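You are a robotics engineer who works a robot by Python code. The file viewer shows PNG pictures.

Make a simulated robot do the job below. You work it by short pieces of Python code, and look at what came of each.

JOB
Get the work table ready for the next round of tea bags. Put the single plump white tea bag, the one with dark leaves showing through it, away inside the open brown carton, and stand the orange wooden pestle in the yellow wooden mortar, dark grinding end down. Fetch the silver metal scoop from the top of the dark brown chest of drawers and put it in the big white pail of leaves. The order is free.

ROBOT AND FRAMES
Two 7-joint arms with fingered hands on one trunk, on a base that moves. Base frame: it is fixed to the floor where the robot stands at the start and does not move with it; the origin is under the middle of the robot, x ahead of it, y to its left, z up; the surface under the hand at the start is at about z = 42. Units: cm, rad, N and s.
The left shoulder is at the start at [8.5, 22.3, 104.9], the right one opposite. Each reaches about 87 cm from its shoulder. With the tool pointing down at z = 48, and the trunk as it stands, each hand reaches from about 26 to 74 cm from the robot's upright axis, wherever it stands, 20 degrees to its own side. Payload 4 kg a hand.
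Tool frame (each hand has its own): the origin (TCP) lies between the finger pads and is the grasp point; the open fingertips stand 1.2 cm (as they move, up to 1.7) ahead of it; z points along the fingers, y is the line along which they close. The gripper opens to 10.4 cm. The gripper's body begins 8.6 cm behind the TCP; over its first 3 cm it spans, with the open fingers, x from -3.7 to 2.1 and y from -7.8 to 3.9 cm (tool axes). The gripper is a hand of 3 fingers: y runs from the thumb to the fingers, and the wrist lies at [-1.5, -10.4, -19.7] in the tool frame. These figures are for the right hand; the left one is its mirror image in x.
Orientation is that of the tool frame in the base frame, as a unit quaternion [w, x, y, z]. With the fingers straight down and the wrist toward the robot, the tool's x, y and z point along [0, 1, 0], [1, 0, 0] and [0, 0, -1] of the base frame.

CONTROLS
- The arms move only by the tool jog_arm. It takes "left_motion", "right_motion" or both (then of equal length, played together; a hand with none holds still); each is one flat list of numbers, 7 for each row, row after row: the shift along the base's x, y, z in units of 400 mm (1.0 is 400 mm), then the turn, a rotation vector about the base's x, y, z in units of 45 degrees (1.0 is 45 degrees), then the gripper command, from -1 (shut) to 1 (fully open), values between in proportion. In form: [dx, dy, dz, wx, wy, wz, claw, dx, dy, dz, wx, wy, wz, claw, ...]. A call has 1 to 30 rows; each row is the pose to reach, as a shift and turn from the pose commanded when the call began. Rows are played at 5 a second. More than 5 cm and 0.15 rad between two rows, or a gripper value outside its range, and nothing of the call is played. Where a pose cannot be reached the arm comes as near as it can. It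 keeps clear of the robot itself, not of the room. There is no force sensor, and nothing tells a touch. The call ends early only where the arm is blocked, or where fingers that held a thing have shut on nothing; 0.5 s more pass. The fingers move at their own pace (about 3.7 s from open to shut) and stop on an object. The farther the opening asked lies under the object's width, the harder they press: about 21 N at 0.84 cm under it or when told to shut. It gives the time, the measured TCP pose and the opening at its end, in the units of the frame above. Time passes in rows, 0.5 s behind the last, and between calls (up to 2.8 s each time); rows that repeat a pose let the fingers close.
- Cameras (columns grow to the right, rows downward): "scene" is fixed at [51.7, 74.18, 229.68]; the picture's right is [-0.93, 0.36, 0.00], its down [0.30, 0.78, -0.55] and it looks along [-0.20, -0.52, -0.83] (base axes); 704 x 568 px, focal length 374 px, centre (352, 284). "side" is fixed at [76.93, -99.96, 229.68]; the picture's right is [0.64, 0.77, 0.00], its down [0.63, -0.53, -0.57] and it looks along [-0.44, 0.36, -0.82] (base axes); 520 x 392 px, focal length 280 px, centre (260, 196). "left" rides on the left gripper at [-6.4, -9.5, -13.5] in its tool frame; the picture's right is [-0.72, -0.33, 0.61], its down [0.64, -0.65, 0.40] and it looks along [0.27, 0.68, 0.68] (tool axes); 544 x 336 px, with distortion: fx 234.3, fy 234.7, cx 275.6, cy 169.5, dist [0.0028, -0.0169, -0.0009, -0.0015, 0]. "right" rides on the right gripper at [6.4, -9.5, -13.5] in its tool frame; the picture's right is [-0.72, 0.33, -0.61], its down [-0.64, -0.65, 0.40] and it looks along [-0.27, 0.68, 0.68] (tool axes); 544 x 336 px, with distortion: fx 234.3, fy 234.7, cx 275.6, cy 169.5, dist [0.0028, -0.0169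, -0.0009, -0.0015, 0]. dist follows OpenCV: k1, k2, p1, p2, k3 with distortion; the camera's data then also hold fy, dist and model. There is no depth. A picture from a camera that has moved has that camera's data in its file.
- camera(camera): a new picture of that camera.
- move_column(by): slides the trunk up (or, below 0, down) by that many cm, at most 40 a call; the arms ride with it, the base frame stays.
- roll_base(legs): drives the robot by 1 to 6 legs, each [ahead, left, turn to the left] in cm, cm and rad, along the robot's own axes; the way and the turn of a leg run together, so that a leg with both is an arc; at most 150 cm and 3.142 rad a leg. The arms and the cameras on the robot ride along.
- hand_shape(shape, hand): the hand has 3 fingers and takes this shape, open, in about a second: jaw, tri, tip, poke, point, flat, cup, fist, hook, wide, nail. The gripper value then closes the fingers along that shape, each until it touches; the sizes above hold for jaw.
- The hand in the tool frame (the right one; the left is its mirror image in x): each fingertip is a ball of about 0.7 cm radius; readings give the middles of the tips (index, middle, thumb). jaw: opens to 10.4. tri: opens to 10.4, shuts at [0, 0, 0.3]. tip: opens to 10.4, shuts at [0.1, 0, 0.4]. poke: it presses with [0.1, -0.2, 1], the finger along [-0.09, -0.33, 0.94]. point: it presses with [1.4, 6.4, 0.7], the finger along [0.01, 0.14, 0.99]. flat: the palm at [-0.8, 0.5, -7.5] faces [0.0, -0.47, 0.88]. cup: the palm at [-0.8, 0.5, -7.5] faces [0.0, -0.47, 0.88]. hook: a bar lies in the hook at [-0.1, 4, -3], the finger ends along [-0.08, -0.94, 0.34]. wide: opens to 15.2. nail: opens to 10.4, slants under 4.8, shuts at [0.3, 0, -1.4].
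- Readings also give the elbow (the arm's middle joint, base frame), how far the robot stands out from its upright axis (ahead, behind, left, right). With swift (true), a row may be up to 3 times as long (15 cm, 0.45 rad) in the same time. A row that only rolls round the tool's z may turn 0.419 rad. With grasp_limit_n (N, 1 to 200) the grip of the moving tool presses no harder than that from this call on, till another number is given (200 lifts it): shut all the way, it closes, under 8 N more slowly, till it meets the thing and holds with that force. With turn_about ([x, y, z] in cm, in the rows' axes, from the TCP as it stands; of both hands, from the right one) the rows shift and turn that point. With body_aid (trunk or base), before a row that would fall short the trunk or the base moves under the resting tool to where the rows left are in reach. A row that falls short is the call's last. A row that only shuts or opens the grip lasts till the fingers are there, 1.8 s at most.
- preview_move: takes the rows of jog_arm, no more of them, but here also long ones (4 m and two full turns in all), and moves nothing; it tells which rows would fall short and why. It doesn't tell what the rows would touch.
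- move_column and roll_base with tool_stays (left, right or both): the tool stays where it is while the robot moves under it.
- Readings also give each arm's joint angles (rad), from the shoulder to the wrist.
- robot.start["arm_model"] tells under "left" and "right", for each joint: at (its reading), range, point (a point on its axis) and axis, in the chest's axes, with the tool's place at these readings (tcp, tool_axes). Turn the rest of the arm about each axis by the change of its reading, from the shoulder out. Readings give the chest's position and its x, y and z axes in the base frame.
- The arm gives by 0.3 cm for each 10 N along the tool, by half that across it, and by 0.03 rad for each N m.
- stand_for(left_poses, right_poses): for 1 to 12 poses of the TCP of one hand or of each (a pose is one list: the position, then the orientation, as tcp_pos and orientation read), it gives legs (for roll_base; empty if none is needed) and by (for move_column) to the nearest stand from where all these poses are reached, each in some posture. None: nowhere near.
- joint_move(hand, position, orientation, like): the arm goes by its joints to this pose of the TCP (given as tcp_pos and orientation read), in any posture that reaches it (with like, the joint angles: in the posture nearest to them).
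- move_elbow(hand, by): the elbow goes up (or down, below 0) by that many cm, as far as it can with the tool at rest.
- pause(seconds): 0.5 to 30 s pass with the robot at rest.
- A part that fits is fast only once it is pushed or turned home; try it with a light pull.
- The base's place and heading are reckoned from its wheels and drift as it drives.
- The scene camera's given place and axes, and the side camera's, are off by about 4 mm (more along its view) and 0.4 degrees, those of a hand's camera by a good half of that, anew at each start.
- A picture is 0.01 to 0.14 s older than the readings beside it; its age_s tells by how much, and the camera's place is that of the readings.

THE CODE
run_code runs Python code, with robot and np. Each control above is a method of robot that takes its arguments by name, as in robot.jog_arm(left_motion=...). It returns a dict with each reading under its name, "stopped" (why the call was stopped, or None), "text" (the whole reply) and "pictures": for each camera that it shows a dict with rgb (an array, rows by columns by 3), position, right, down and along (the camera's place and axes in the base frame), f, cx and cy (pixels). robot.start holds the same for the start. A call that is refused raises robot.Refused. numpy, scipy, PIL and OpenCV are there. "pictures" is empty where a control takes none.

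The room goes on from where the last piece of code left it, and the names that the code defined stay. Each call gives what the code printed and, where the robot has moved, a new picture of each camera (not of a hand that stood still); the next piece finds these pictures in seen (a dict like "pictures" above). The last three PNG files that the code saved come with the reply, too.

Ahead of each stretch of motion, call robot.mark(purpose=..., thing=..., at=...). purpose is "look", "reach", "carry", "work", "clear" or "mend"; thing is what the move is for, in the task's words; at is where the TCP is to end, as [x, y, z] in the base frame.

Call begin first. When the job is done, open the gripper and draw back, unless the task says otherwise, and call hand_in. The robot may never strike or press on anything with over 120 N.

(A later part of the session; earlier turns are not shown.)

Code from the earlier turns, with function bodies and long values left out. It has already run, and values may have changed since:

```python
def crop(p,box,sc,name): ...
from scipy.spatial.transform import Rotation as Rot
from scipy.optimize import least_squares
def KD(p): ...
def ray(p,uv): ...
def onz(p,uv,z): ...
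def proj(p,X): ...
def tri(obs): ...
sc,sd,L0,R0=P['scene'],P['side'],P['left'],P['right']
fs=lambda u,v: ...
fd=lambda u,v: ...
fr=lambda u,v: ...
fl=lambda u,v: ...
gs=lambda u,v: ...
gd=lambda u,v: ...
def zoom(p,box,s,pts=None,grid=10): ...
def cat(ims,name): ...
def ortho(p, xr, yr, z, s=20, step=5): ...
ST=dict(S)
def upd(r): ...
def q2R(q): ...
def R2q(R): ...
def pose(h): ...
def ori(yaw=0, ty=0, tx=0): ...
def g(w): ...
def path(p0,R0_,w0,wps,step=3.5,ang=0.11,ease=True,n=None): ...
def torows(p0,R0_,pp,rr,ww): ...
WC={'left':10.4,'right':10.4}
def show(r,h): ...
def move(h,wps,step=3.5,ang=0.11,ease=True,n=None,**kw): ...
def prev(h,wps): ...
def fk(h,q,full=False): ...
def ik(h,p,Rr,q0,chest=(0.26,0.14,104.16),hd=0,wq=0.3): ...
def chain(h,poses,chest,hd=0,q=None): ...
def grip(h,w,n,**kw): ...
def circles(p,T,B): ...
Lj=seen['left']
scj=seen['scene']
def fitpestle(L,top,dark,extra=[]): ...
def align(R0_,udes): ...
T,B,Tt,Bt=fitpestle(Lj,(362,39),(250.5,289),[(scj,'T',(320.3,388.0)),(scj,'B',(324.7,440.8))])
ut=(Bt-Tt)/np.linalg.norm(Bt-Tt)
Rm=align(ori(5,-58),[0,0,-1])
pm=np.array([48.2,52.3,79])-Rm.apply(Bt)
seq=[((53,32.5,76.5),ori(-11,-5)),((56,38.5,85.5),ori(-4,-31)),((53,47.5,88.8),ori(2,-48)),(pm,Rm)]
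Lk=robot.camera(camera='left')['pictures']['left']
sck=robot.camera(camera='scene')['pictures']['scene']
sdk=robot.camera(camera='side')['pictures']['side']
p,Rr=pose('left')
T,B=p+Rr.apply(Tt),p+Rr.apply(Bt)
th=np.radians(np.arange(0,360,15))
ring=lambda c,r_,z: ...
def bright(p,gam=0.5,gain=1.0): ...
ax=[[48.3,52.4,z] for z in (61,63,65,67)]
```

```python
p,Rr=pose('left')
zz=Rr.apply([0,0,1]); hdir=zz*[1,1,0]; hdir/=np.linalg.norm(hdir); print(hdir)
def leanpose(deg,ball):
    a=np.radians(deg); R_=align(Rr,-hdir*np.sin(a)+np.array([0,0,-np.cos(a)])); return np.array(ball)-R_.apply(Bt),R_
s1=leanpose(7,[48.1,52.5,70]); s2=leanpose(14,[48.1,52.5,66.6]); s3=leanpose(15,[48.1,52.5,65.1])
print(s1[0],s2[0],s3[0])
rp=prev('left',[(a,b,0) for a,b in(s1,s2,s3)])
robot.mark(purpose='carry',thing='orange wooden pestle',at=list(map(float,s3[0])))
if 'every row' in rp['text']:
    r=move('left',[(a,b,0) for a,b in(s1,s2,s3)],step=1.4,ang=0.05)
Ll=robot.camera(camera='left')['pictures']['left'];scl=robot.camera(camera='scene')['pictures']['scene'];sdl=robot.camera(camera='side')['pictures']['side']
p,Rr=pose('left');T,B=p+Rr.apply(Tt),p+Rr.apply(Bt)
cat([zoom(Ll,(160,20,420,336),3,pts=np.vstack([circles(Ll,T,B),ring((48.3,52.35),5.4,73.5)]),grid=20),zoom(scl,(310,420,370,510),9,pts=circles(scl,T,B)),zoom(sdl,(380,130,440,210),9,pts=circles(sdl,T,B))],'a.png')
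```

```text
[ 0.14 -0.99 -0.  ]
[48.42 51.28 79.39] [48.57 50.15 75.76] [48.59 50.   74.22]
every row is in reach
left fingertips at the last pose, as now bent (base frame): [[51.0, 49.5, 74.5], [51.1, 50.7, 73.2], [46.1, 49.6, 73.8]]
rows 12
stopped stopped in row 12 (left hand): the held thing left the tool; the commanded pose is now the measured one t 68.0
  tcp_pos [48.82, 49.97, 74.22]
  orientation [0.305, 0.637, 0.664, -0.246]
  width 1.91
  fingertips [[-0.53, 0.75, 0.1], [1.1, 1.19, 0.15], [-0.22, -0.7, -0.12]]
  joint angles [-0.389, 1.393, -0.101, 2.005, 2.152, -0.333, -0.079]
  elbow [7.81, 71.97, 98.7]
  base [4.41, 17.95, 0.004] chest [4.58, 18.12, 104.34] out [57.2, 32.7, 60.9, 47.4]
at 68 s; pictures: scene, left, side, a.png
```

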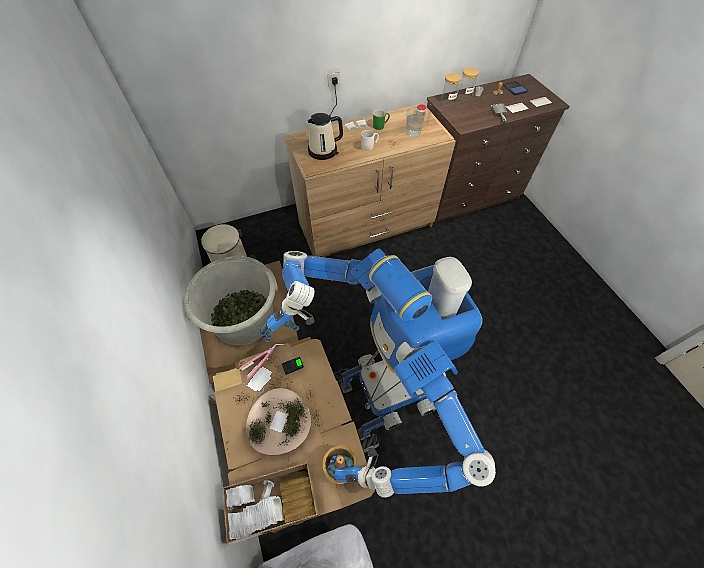

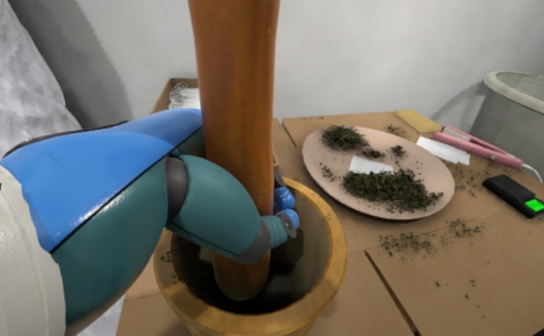

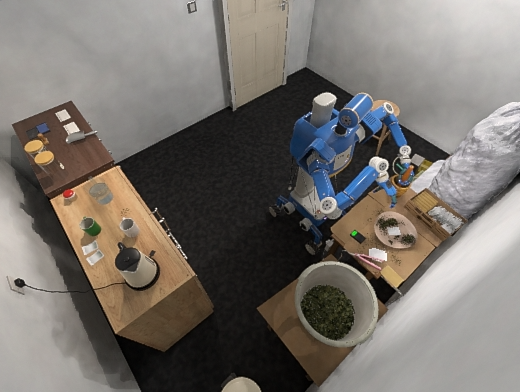

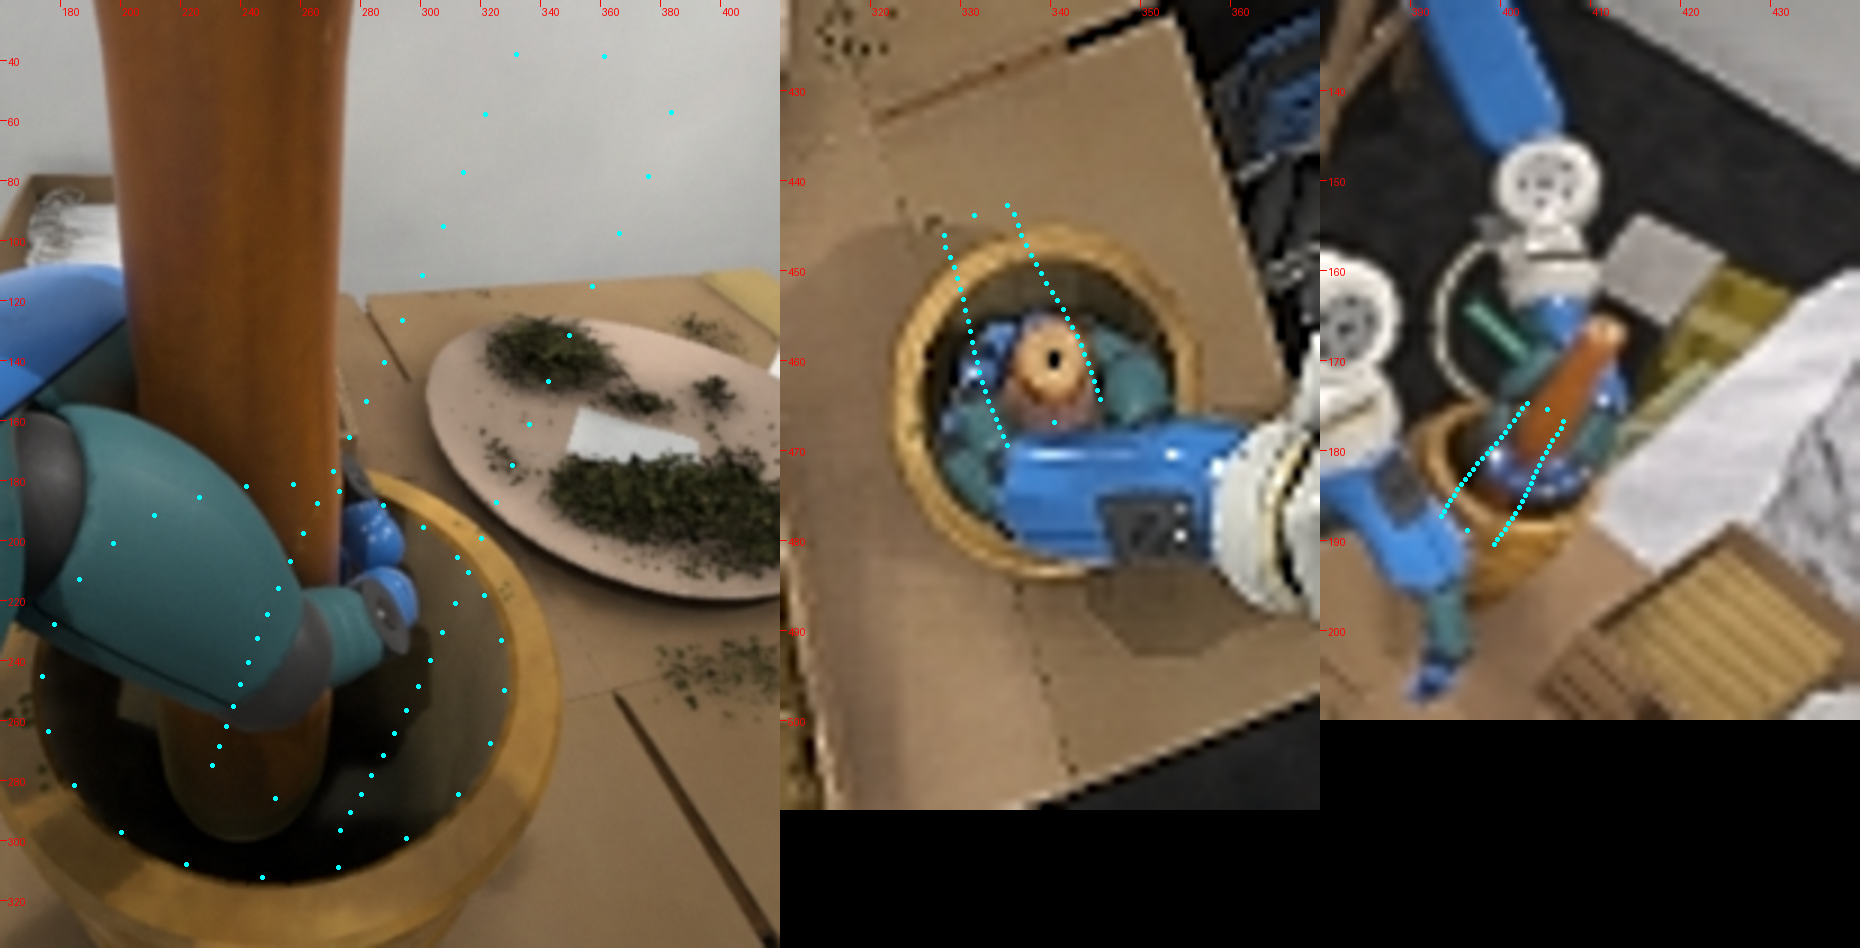

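```python
Ll=seen['left'];scl=seen['scene'];sdl=seen['side']
print('ref',tri([(sck,(339.7,451.8)),(sdk,(418.5,154.7))]))
T,e=tri([(scl,(340.3,459.8)),(sdl,(411.5,166.5))]);print(T,e)
o,d=ray(Ll,(240,274))
for z in(65,66,67,68): B=onz(Ll,(240,274),z); print(B,np.linalg.norm(B-T))
cat([zoom(Ll,(160,20,420,336),3,grid=20),zoom(scl,(310,430,370,500),9,pts=ring((48.3,52.6),6.55,73.5)),zoom(sc,(310,430,370,500),9,pts=ring((48.3,52.6),6.55,73.5))],'a.png')
```

```text
ref (array([ 47.71,  52.87, 100.33]), array([ 0.1, -0.1,  0.2,  0.1]))
[48.05 53.47 88.99] [ 0.1 -0.   0.1  0.1]
[49.77 53.35 65.  ] 24.051365685955723
[49.25 53.4  66.  ] 23.020690599497566
[48.73 53.46 67.  ] 21.999741081805443
[48.21 53.51 68.  ] 20.98993633448219
at 68 s; pictures: a.png
```

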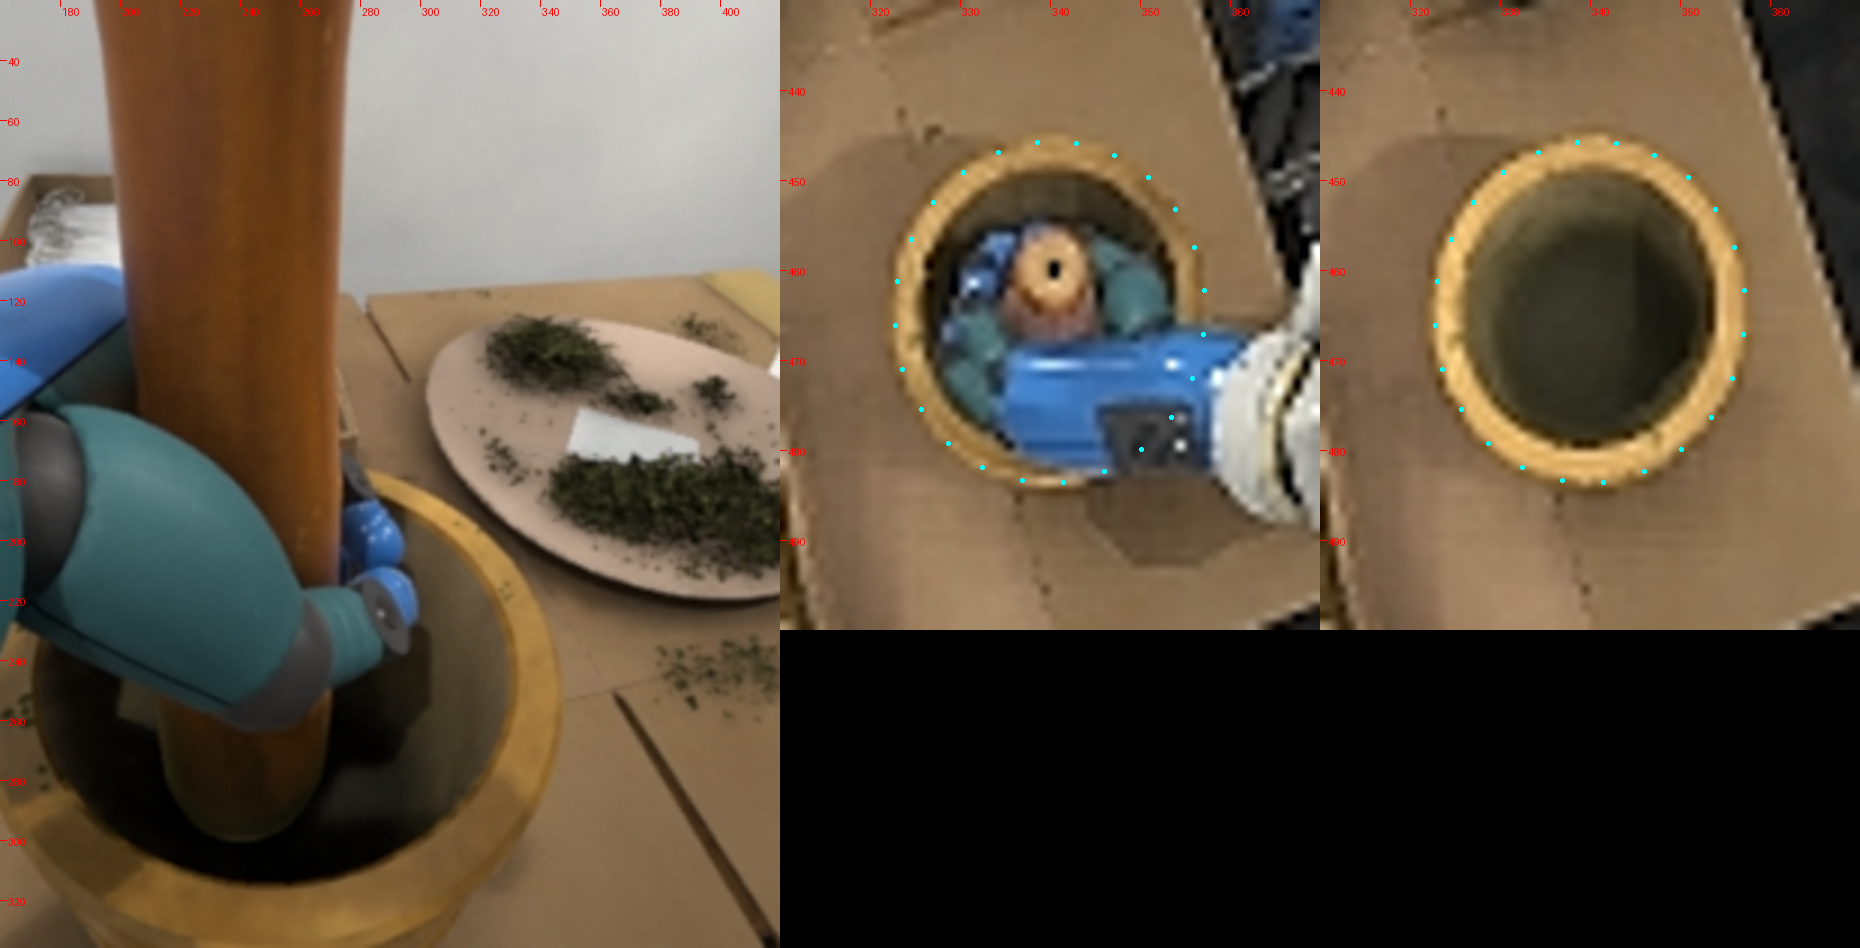

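```python
robot.mark(purpose='clear',thing='orange wooden pestle',at=[46,62,88])
rows=[]
for dy,dz,w in[(0,0,3.4),(0,0.1,3.4),(-0.1,0.3,3.4),(-0.4,0.8,3.4),(-0.9,1.4,3.4),(-1.4,1.9,3.4),(-1.9,2.3,3.5),(-2.2,2.6,3.9),(-2.4,2.8,4.4),(-2.4,3.0,5),(-2.2,3.3,5.7),(-1.8,3.7,6.5)]:
    rows+=[-0.2/40,dy/40,dz/40,0,0,0,g(w)]
r=upd(robot.jog_arm(left_motion=rows));WC['left']=6.5;show(r,'left')
Lm=robot.camera(camera='left')['pictures']['left'];scm=robot.camera(camera='scene')['pictures']['scene'];sdm=robot.camera(camera='side')['pictures']['side']
cat([zoom(Lm,(160,20,460,336),2.5,grid=20),zoom(scm,(305,415,370,500),9),zoom(sdm,(380,130,440,210),9)],'a.png')
```

```text
stopped None t 70.8
  tcp_pos [48.45, 48.21, 78.0]
  orientation [0.305, 0.637, 0.664, -0.245]
  width 6.36
  fingertips [[-0.6, 3.94, 0.43], [1.08, 3.91, 0.38], [0.08, -4.19, 0.29]]
  joint angles [-0.45, 1.522, -0.03, 2.11, 2.157, -0.255, 0.04]
  elbow [8.19, 72.66, 102.7]
  base [4.41, 17.95, 0.004] chest [4.57, 18.14, 104.35] out [57.2, 32.7, 61.2, 47.4]
at 71 s; pictures: scene, left, side, a.png
```

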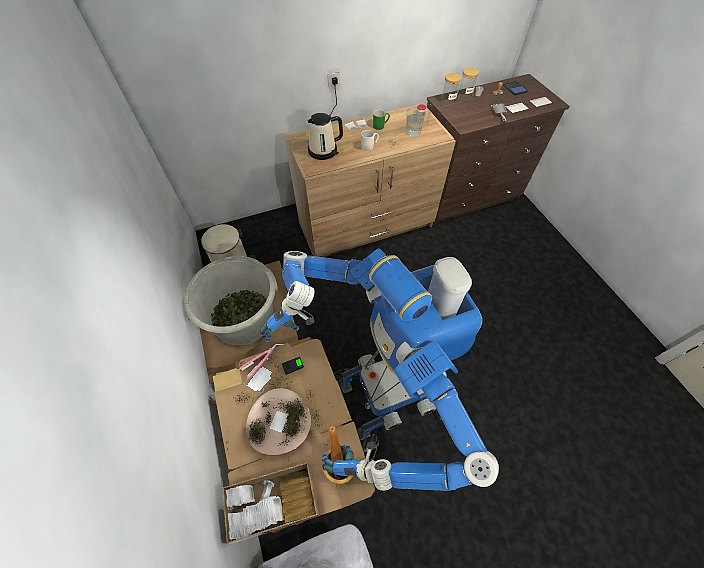

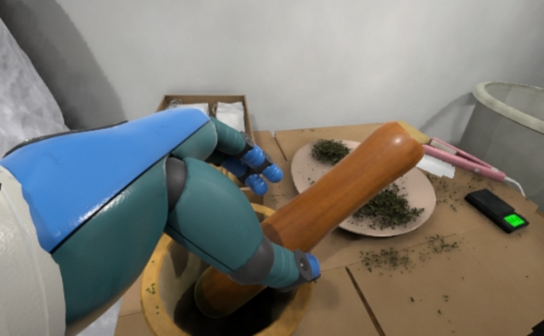

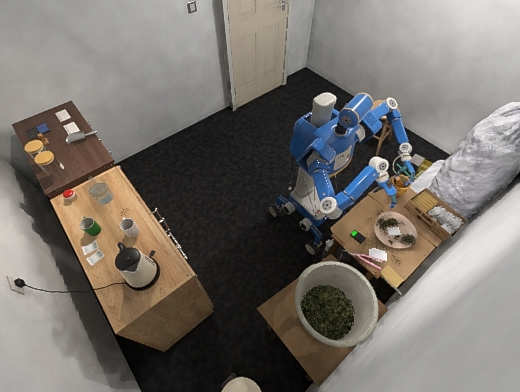

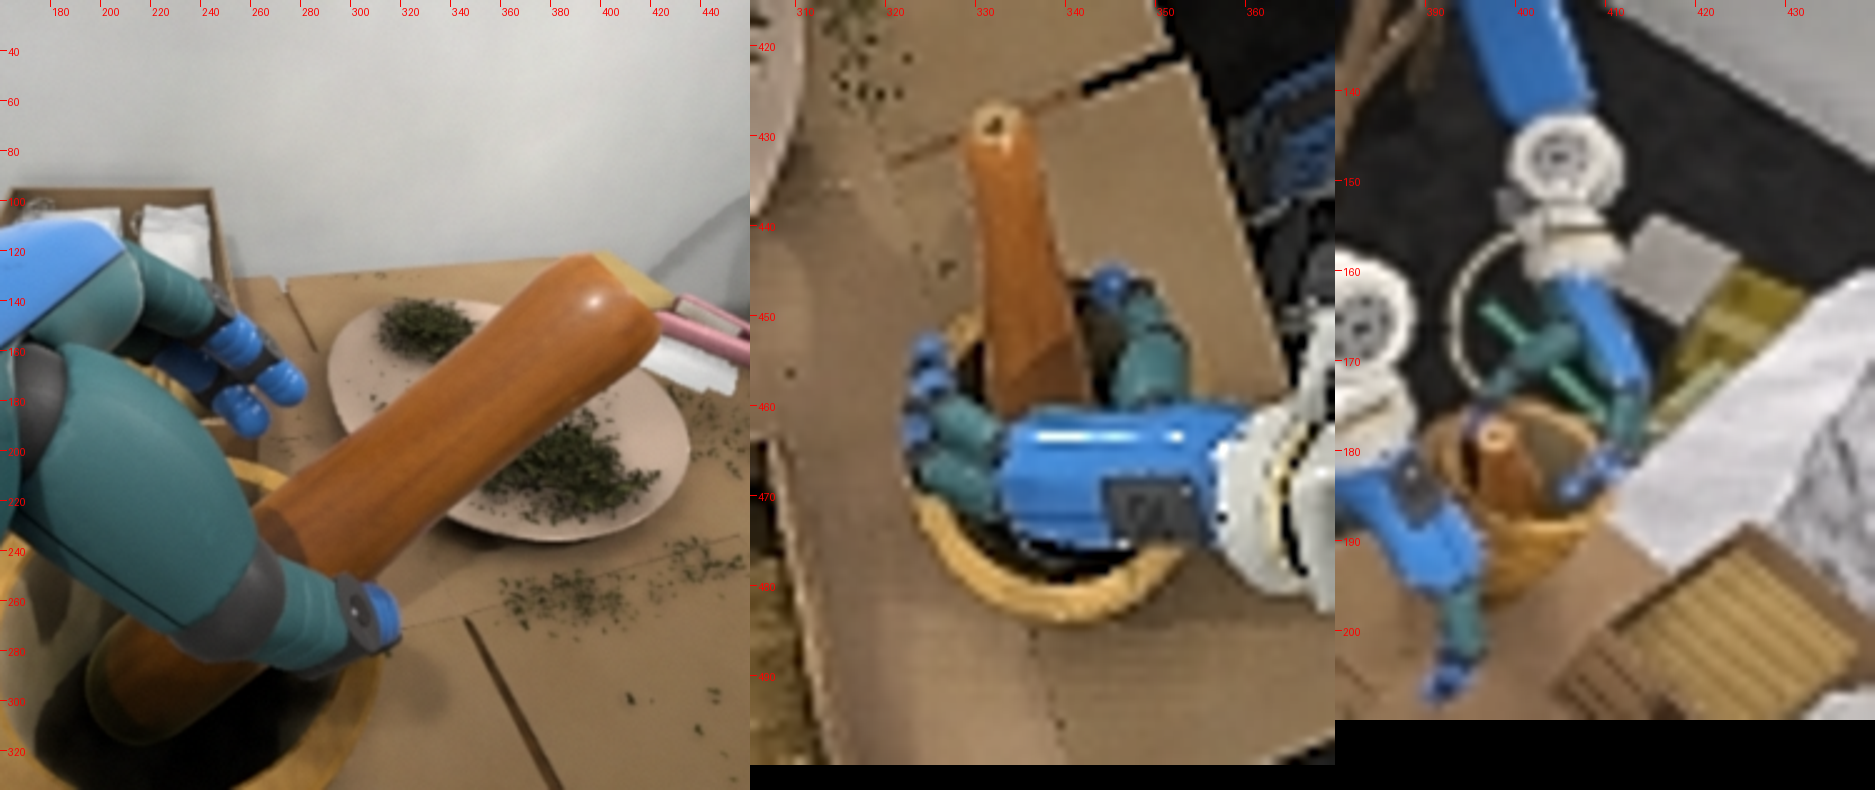

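```python
robot.mark(purpose='clear',thing='orange wooden pestle',at=[52,56,97])
p,Rr=pose('left')
wp=[(p+[-0.4,4.5,5.5],Rr,8),((52,56,97),ori(0,-35),10.4)]
rp=prev('left',wp)
if 'every row' in rp['text']: r=move('left',wp,step=3.0)
scn=robot.camera(camera='scene')['pictures']['scene'];sdn=robot.camera(camera='side')['pictures']['side'];Ln=robot.camera(camera='left')['pictures']['left']
print('pestle top',tri([(scm,(332.2,428.7)),(sdm,(397.6,178.3)),(Lm,(411,133))]), [onz(Lm,(216,293),z) for z in(66,67,68)])
cat([ortho(sc,(40,100),(-66,-6),74,10,5),ortho(sd,(40,100),(-66,-6),74,10,5),ortho(R0,(40,100),(-66,-6),74,10,5)],'a.png')
cat([ortho(sc,(40,100),(-66,-6),54,10,5),ortho(sd,(40,100),(-66,-6),54,10,5),ortho(R0,(40,100),(-66,-6),54,10,5)],'b.png')
cat([ortho(sc,(-135,-100),(-122,-87),89.5,24,5),ortho(sd,(-135,-100),(-122,-87),89.5,24,5)],'c.png')
```

```text
every row is in reach
left fingertips at the last pose, as now bent (base frame): [[56.0, 55.3, 96.9], [56.0, 56.7, 96.0], [48.0, 55.9, 96.6]]
rows 9
stopped None t 73.2
  tcp_pos [52.02, 55.99, 96.98]
  orientation [0.211, 0.674, 0.675, -0.214]
  width 10.19
  fingertips [[-0.54, 5.72, 0.31], [1.19, 5.83, 0.49], [-0.04, -5.93, 0.17]]
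  joint angles [-0.756, 1.716, 0.817, 1.869, 2.227, -0.846, 0.243]
  elbow [9.76, 71.98, 110.96]
  base [4.41, 17.95, 0.004] chest [4.58, 18.15, 104.3] out [57.2, 32.7, 60.4, 47.3]
pestle top (array([47.01, 41.76, 85.33]), array([ 0.2, -0.9, -0.1, -0.3, -0.1, -0. ])) [array([49.76, 54.03, 66.  ]), array([49.29, 53.98, 67.  ]), array([48.83, 53.93, 68.  ])]
at 73 s; pictures: scene, left, side, a.png, b.png, c.png
```

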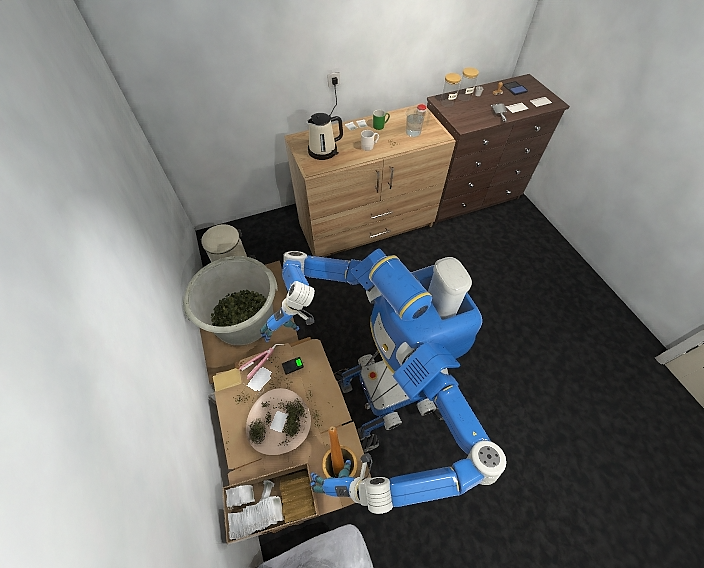

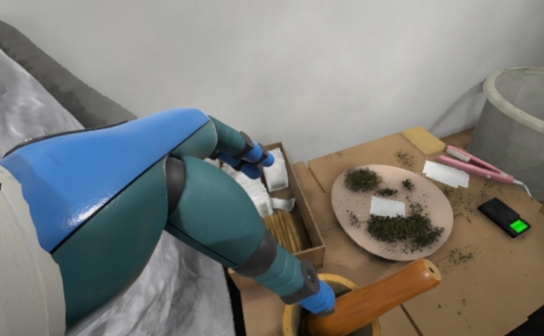

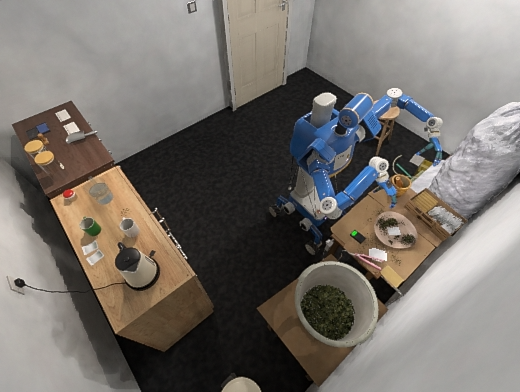

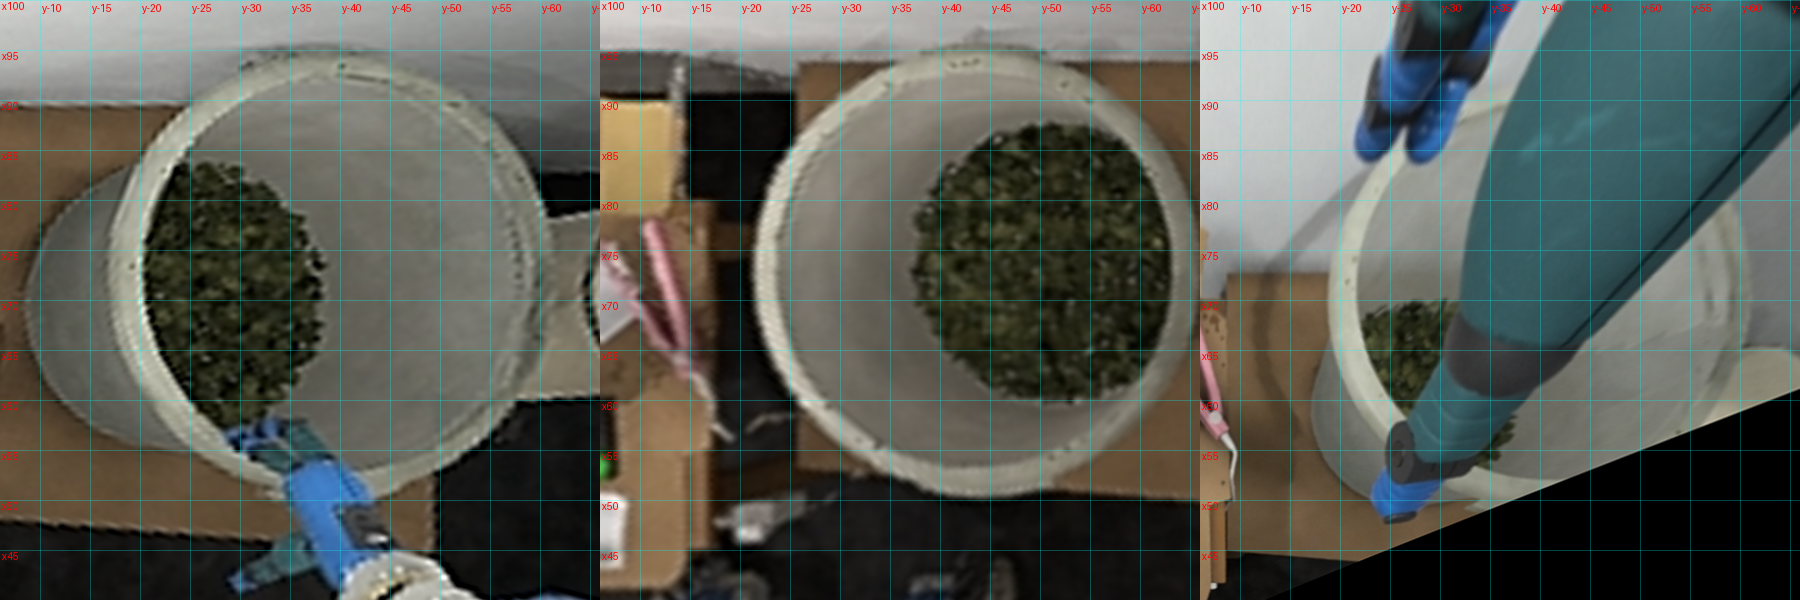

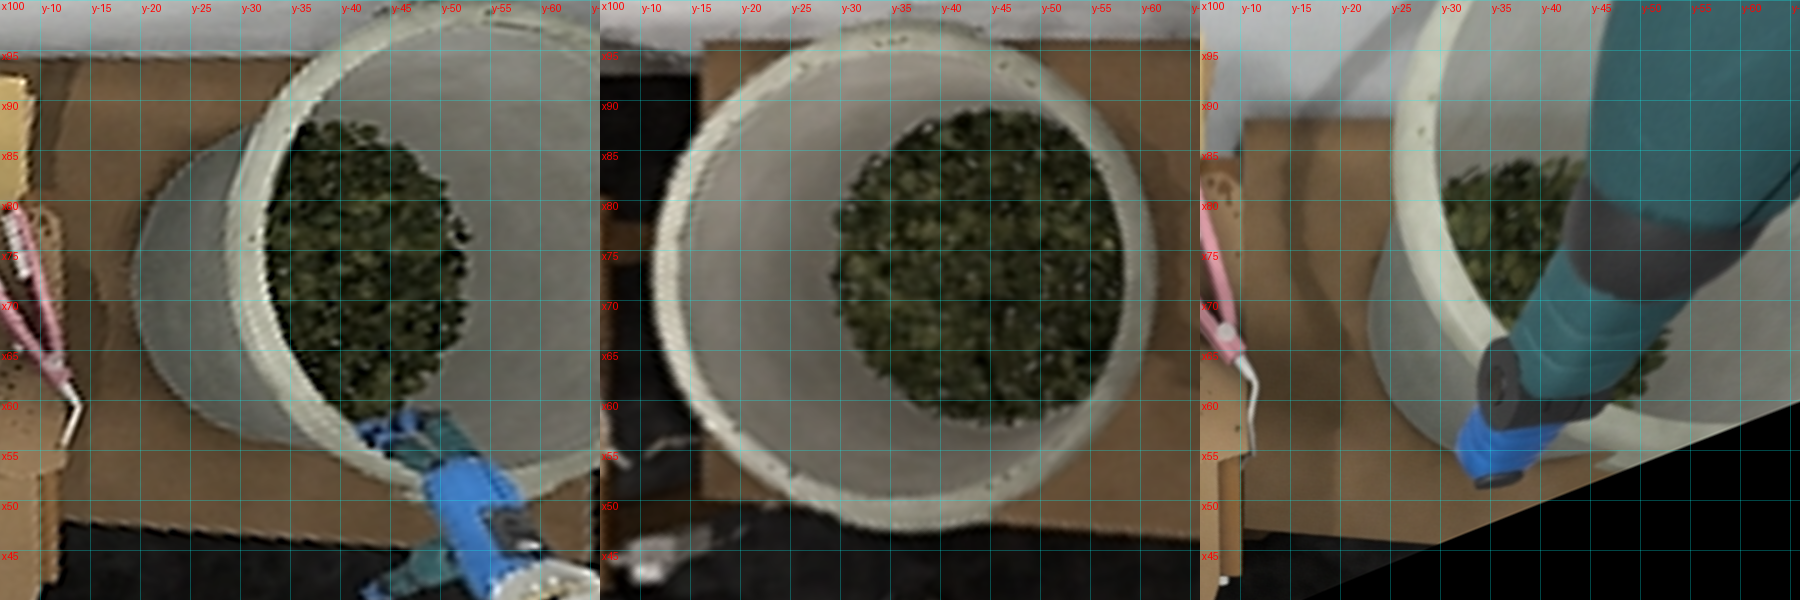

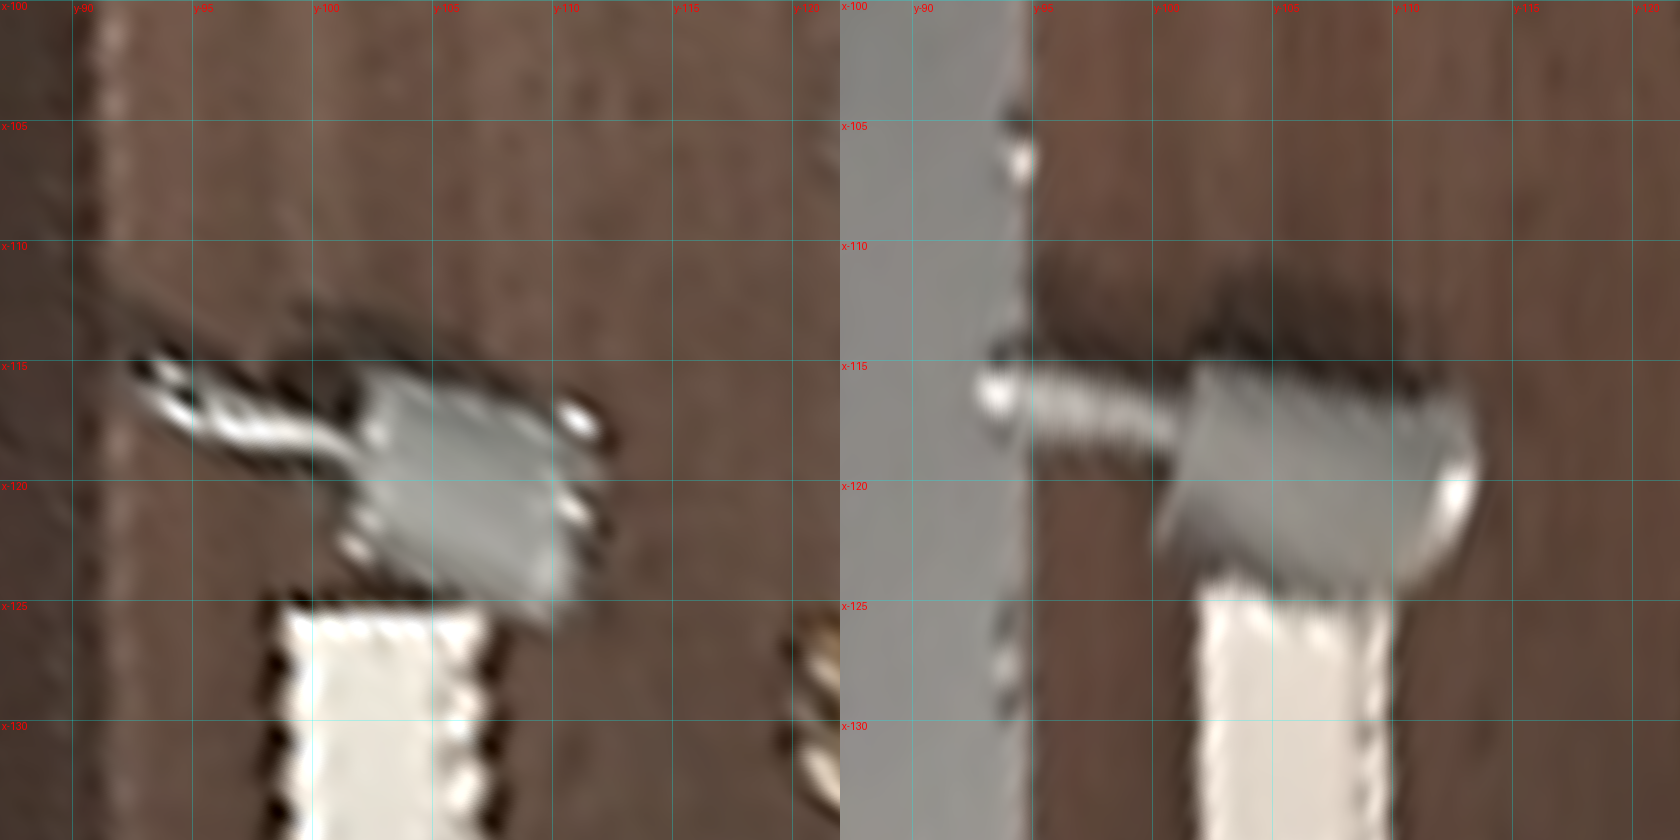

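```python
print('stool',onz(sd,(384,110),45),onz(sd,(358,130),0),onz(sd,(377,155),0))
Rs=ori(-15,0)
def R2(a): return np.array([[np.cos(a),-np.sin(a)],[np.sin(a),np.cos(a)]])
for bx,by,hd in[(-112,-44,-65),(-120,-46,-65),(-125,-48,-60),(-118,-48,-75),(-115,-50,-90)]:
    h=np.radians(hd); print(bx,by,hd,'hand',np.array([bx,by])+R2(h)@[49.6,-11.9],'elbow',np.array([bx,by])+R2(h)@[35.6,-39.8],'wheel y',by+(R2(h)@[30.4,-27])[1],'rear x',bx+(R2(h)@[-32.7,-27])[0])
    chain('right',[((-119,-102,99),Rs),((-119.5,-104,90),Rs)],(bx,by,104.3),h)
```

```text
stool [-21.94 145.51  45.  ] [-43.47 151.17   0.  ] [ -4.28 135.66   0.  ]
-112 -44 -65 hand [-101.82  -93.98] elbow [-133.03  -93.08] wheel y -82.96244979291305 rear x -150.28992740891042
[-119. -102.   99.] q [ 0.61  1.2   0.05  1.89  1.67 -1.64 -0.23] err 0.00 elb [-149.  -85.   98.] wr [-129. -101.  119.]
[-119.5 -104.    90. ] q [ 0.43  1.24 -0.06  1.88  1.64 -1.4  -0.37] err 0.00 elb [-151.  -82.   97.] wr [-130. -103.  110.]
-120 -46 -65 hand [-109.82  -95.98] elbow [-141.03  -95.08] wheel y -84.96244979291305 rear x -158.28992740891042
[-119. -102.   99.] q [ 0.81  1.15 -0.19  1.95  1.6  -1.56 -0.04] err 0.00 elb [-153.  -90.  100.] wr [-129. -101.  119.]
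[-119.5 -104.    90. ] q [ 0.64  1.19 -0.3   1.95  1.55 -1.33 -0.16] err 0.00 elb [-156.  -88.   98.] wr [-130. -103.  110.]
-125 -48 -60 hand [-110.51  -96.9 ] elbow [-141.67  -98.73] wheel y -87.82717227504693 rear x -164.73268590217984
[-119. -102.   99.] q [ 0.8   1.18 -0.19  2.04  1.57 -1.54  0.11] err 0.00 elb [-155.  -94.  100.] wr [-129. -101.  119.]
[-119.5 -104.    90. ] q [ 0.61  1.23 -0.3   2.05  1.49 -1.3   0.  ] err 0.00 elb [-158.  -92.   98.] wr [-130. -103.  110.]
-118 -48 -75 hand [-116.66  -98.99] elbow [-147.23  -92.69] wheel y -84.35225933695574 rear x -152.54338008465726
[-119. -102.   99.] q [ 0.98  1.   -0.36  1.91  1.59 -1.55 -0.06] err 0.00 elb [-153.  -89.  100.] wr [-129. -101.  119.]
[-119.5 -104.    90. ] q [ 0.85  1.05 -0.5   1.91  1.53 -1.33 -0.17] err 0.00 elb [-155.  -87.   98.] wr [-130. -103.  110.]
-115 -50 -90 hand [-126.9  -99.6] elbow [-154.8  -85.6] wheel y -80.4 rear x -142.0
[-119. -102.   99.] q [ 1.16  0.75 -0.52  1.79  1.57 -1.55 -0.15] err 0.00 elb [-152.  -87.  100.] wr [-129. -101.  119.]
[-119.5 -104.    90. ] q [ 1.05  0.8  -0.68  1.78  1.53 -1.35 -0.26] err 0.00 elb [-154.  -85.   98.] wr [-130. -103.  110.]
at 73 s; pictures: none, as the robot has not moved
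```

```python
def leg(a,b):
    th_=b[2]-a[2]; d=R2(-a[2])@(np.array(b[:2])-np.array(a[:2]))
    v=R2(-th_/2)@d/np.sinc(th_/2/np.pi)
    return [float(v[0]),float(v[1]),float(th_)]
b0=ST['robot x, y, heading']; b1=(-102,-6,np.radians(-60)); b2=(-117,-41,np.radians(-65))
legs=[leg(b0,b1),leg(b1,b2)];print(legs)
robot.mark(purpose='reach',thing='silver metal scoop',at=[-119.3,-103.5,90])
r=upd(robot.roll_base(legs=legs)); show(r,'right')
```

```text
[[-84.14768758617933, -77.2958496333694, -1.0511975511965976], [24.1268049059149, -29.47571600451871, -0.0872664625997166]]
stopped None t 81.6
  tcp_pos [-105.77, -89.19, 102.41]
  orientation [-0.001, 0.976, 0.217, -0.001]
  width 10.35
  fingertips [[0.62, 5.78, 0.21], [-0.97, 5.86, 0.35], [-0.02, -5.82, 0.24]]
  joint angles [1.234, 0.883, -0.504, 2.162, 1.136, -2.014, 1.192]
  elbow [-137.1, -88.69, 104.38]
  base [-115.85, -39.16, -1.13] chest [-115.78, -39.29, 104.14] out [57.2, 33.5, 60.5, 47.3]
at 82 s; pictures: scene, right, left, side
```

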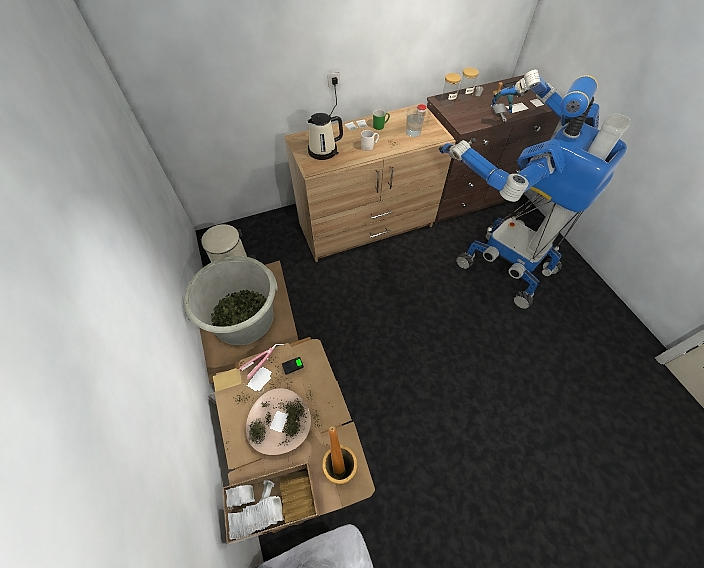

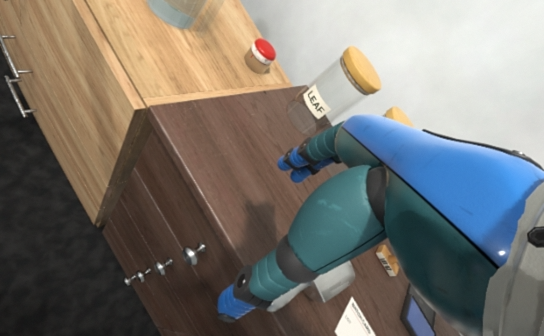

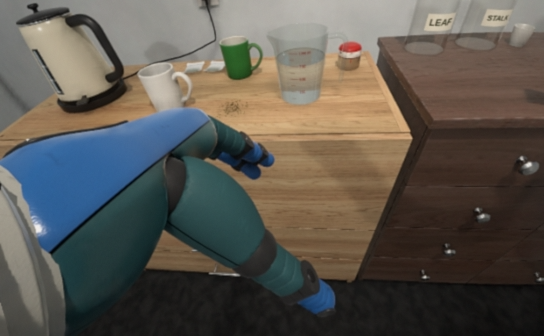

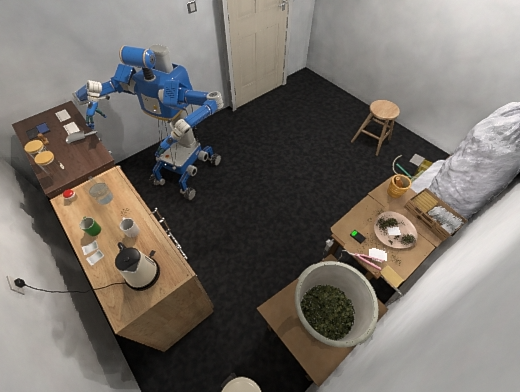

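```python
Ra=seen['right'];Lo=seen['left'];sco=seen['scene'];sdo=seen['side']
print('corner',tri([(Ra,(148,107.5)),(Lo,(427,123))]), 'was [-85.65,-94.67,86.15]')
cat([ortho(Ra,(-140,-80),(-135,-85),86.3,14,5),ortho(Lo,(-140,-80),(-135,-85),86.3,14,5),ortho(sd,(-140,-80),(-120,-85),86.3,14,5)],'a.png')
cat([zoom(Ra,(230,230,400,336),6,grid=20),zoom(sco,(215,415,375,550),5)],'b.png')
```

```text
corner (array([-84.88, -94.74,  85.19]), array([ 0.6, -0.9,  0.6,  1.3])) was [-85.65,-94.67,86.15]
at 82 s; pictures: a.png, b.png
```

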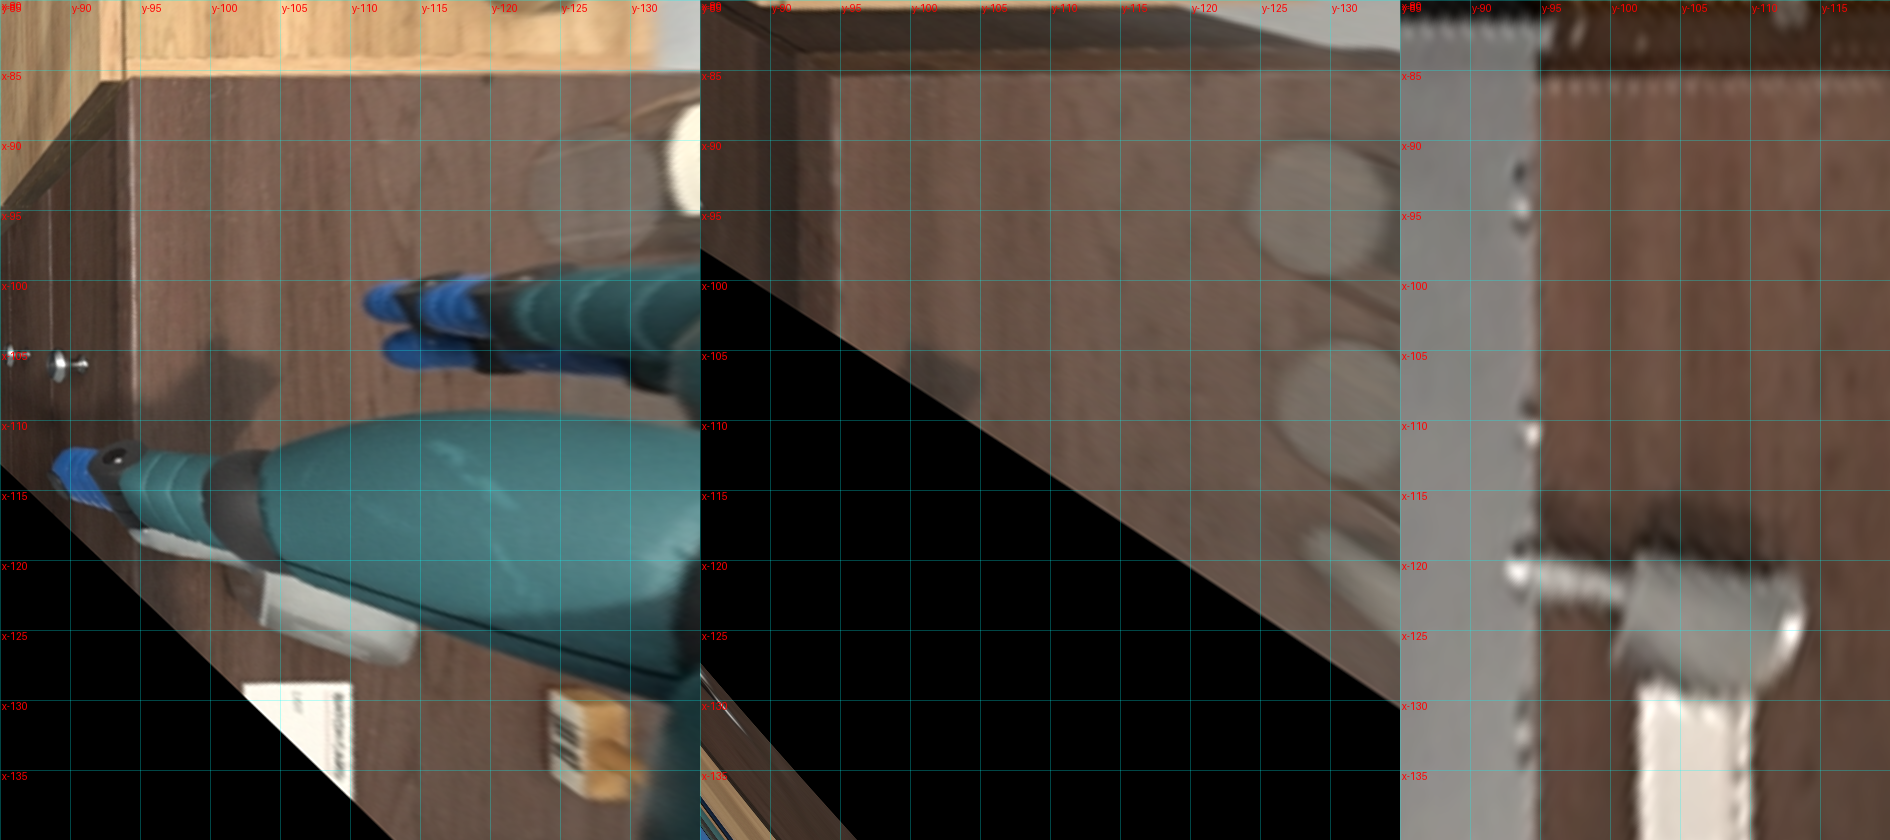

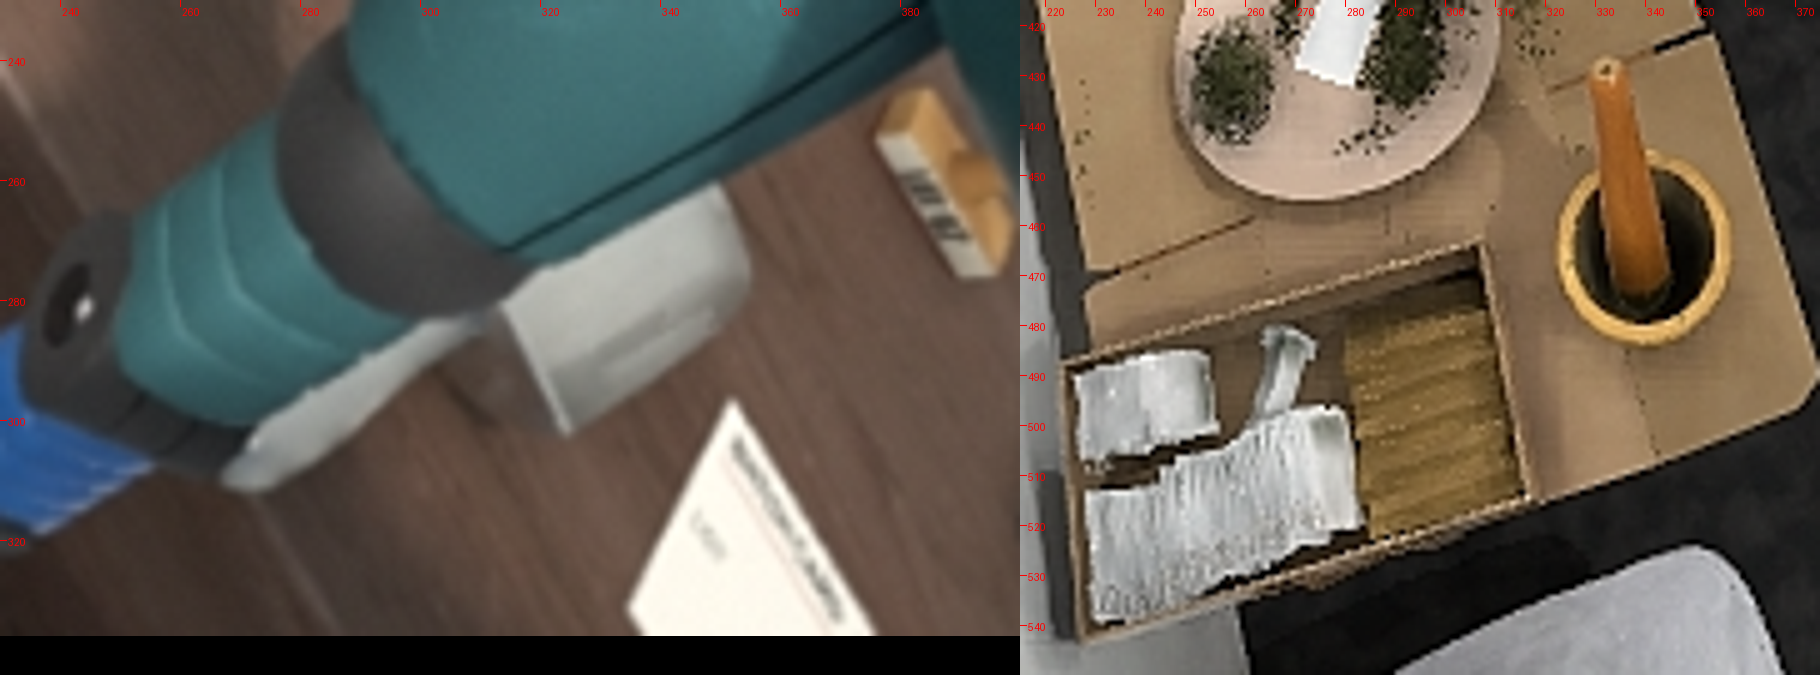

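```python
robot.mark(purpose='reach',thing='silver metal scoop',at=[-119.3,-103.5,89.5])
wp=[((-119.0,-102.8,97),Rs,10.4)]
rp=prev('right',wp+[((-119.3,-103.5,88.5),Rs,10.4)])
if 'every row' in rp['text']: r=move('right',wp,step=3.0,ang=0.11)
Rb1=robot.camera(camera='right')['pictures']['right']
cat([zoom(Rb1,(100,120,360,336),5,grid=20)],'a.png')
cat([ortho(Rb1,(-138,-108),(-118,-88),86,28,2),ortho(Ra,(-138,-108),(-118,-88),86,28,2)],'b.png')
```

```text
every row is in reach
right fingertips at the last pose, as now bent (base frame): [[-113.6, -104.3, 88.3], [-114.0, -106.0, 88.2], [-125.1, -101.9, 88.4]]
rows 10
stopped None t 84.0
  tcp_pos [-119.06, -102.84, 97.01]
  orientation [0.002, 0.795, 0.607, 0.001]
  width 10.35
  fingertips [[0.62, 5.78, 0.21], [-0.97, 5.86, 0.35], [-0.02, -5.82, 0.24]]
  joint angles [0.791, 1.197, -0.222, 1.705, 1.642, -1.506, -0.305]
  elbow [-150.05, -82.72, 100.38]
  base [-115.84, -39.15, -1.13] chest [-115.98, -39.45, 104.25] out [62.8, 33.6, 60.4, 57.1]
at 84 s; pictures: scene, right, side, a.png, b.png
```

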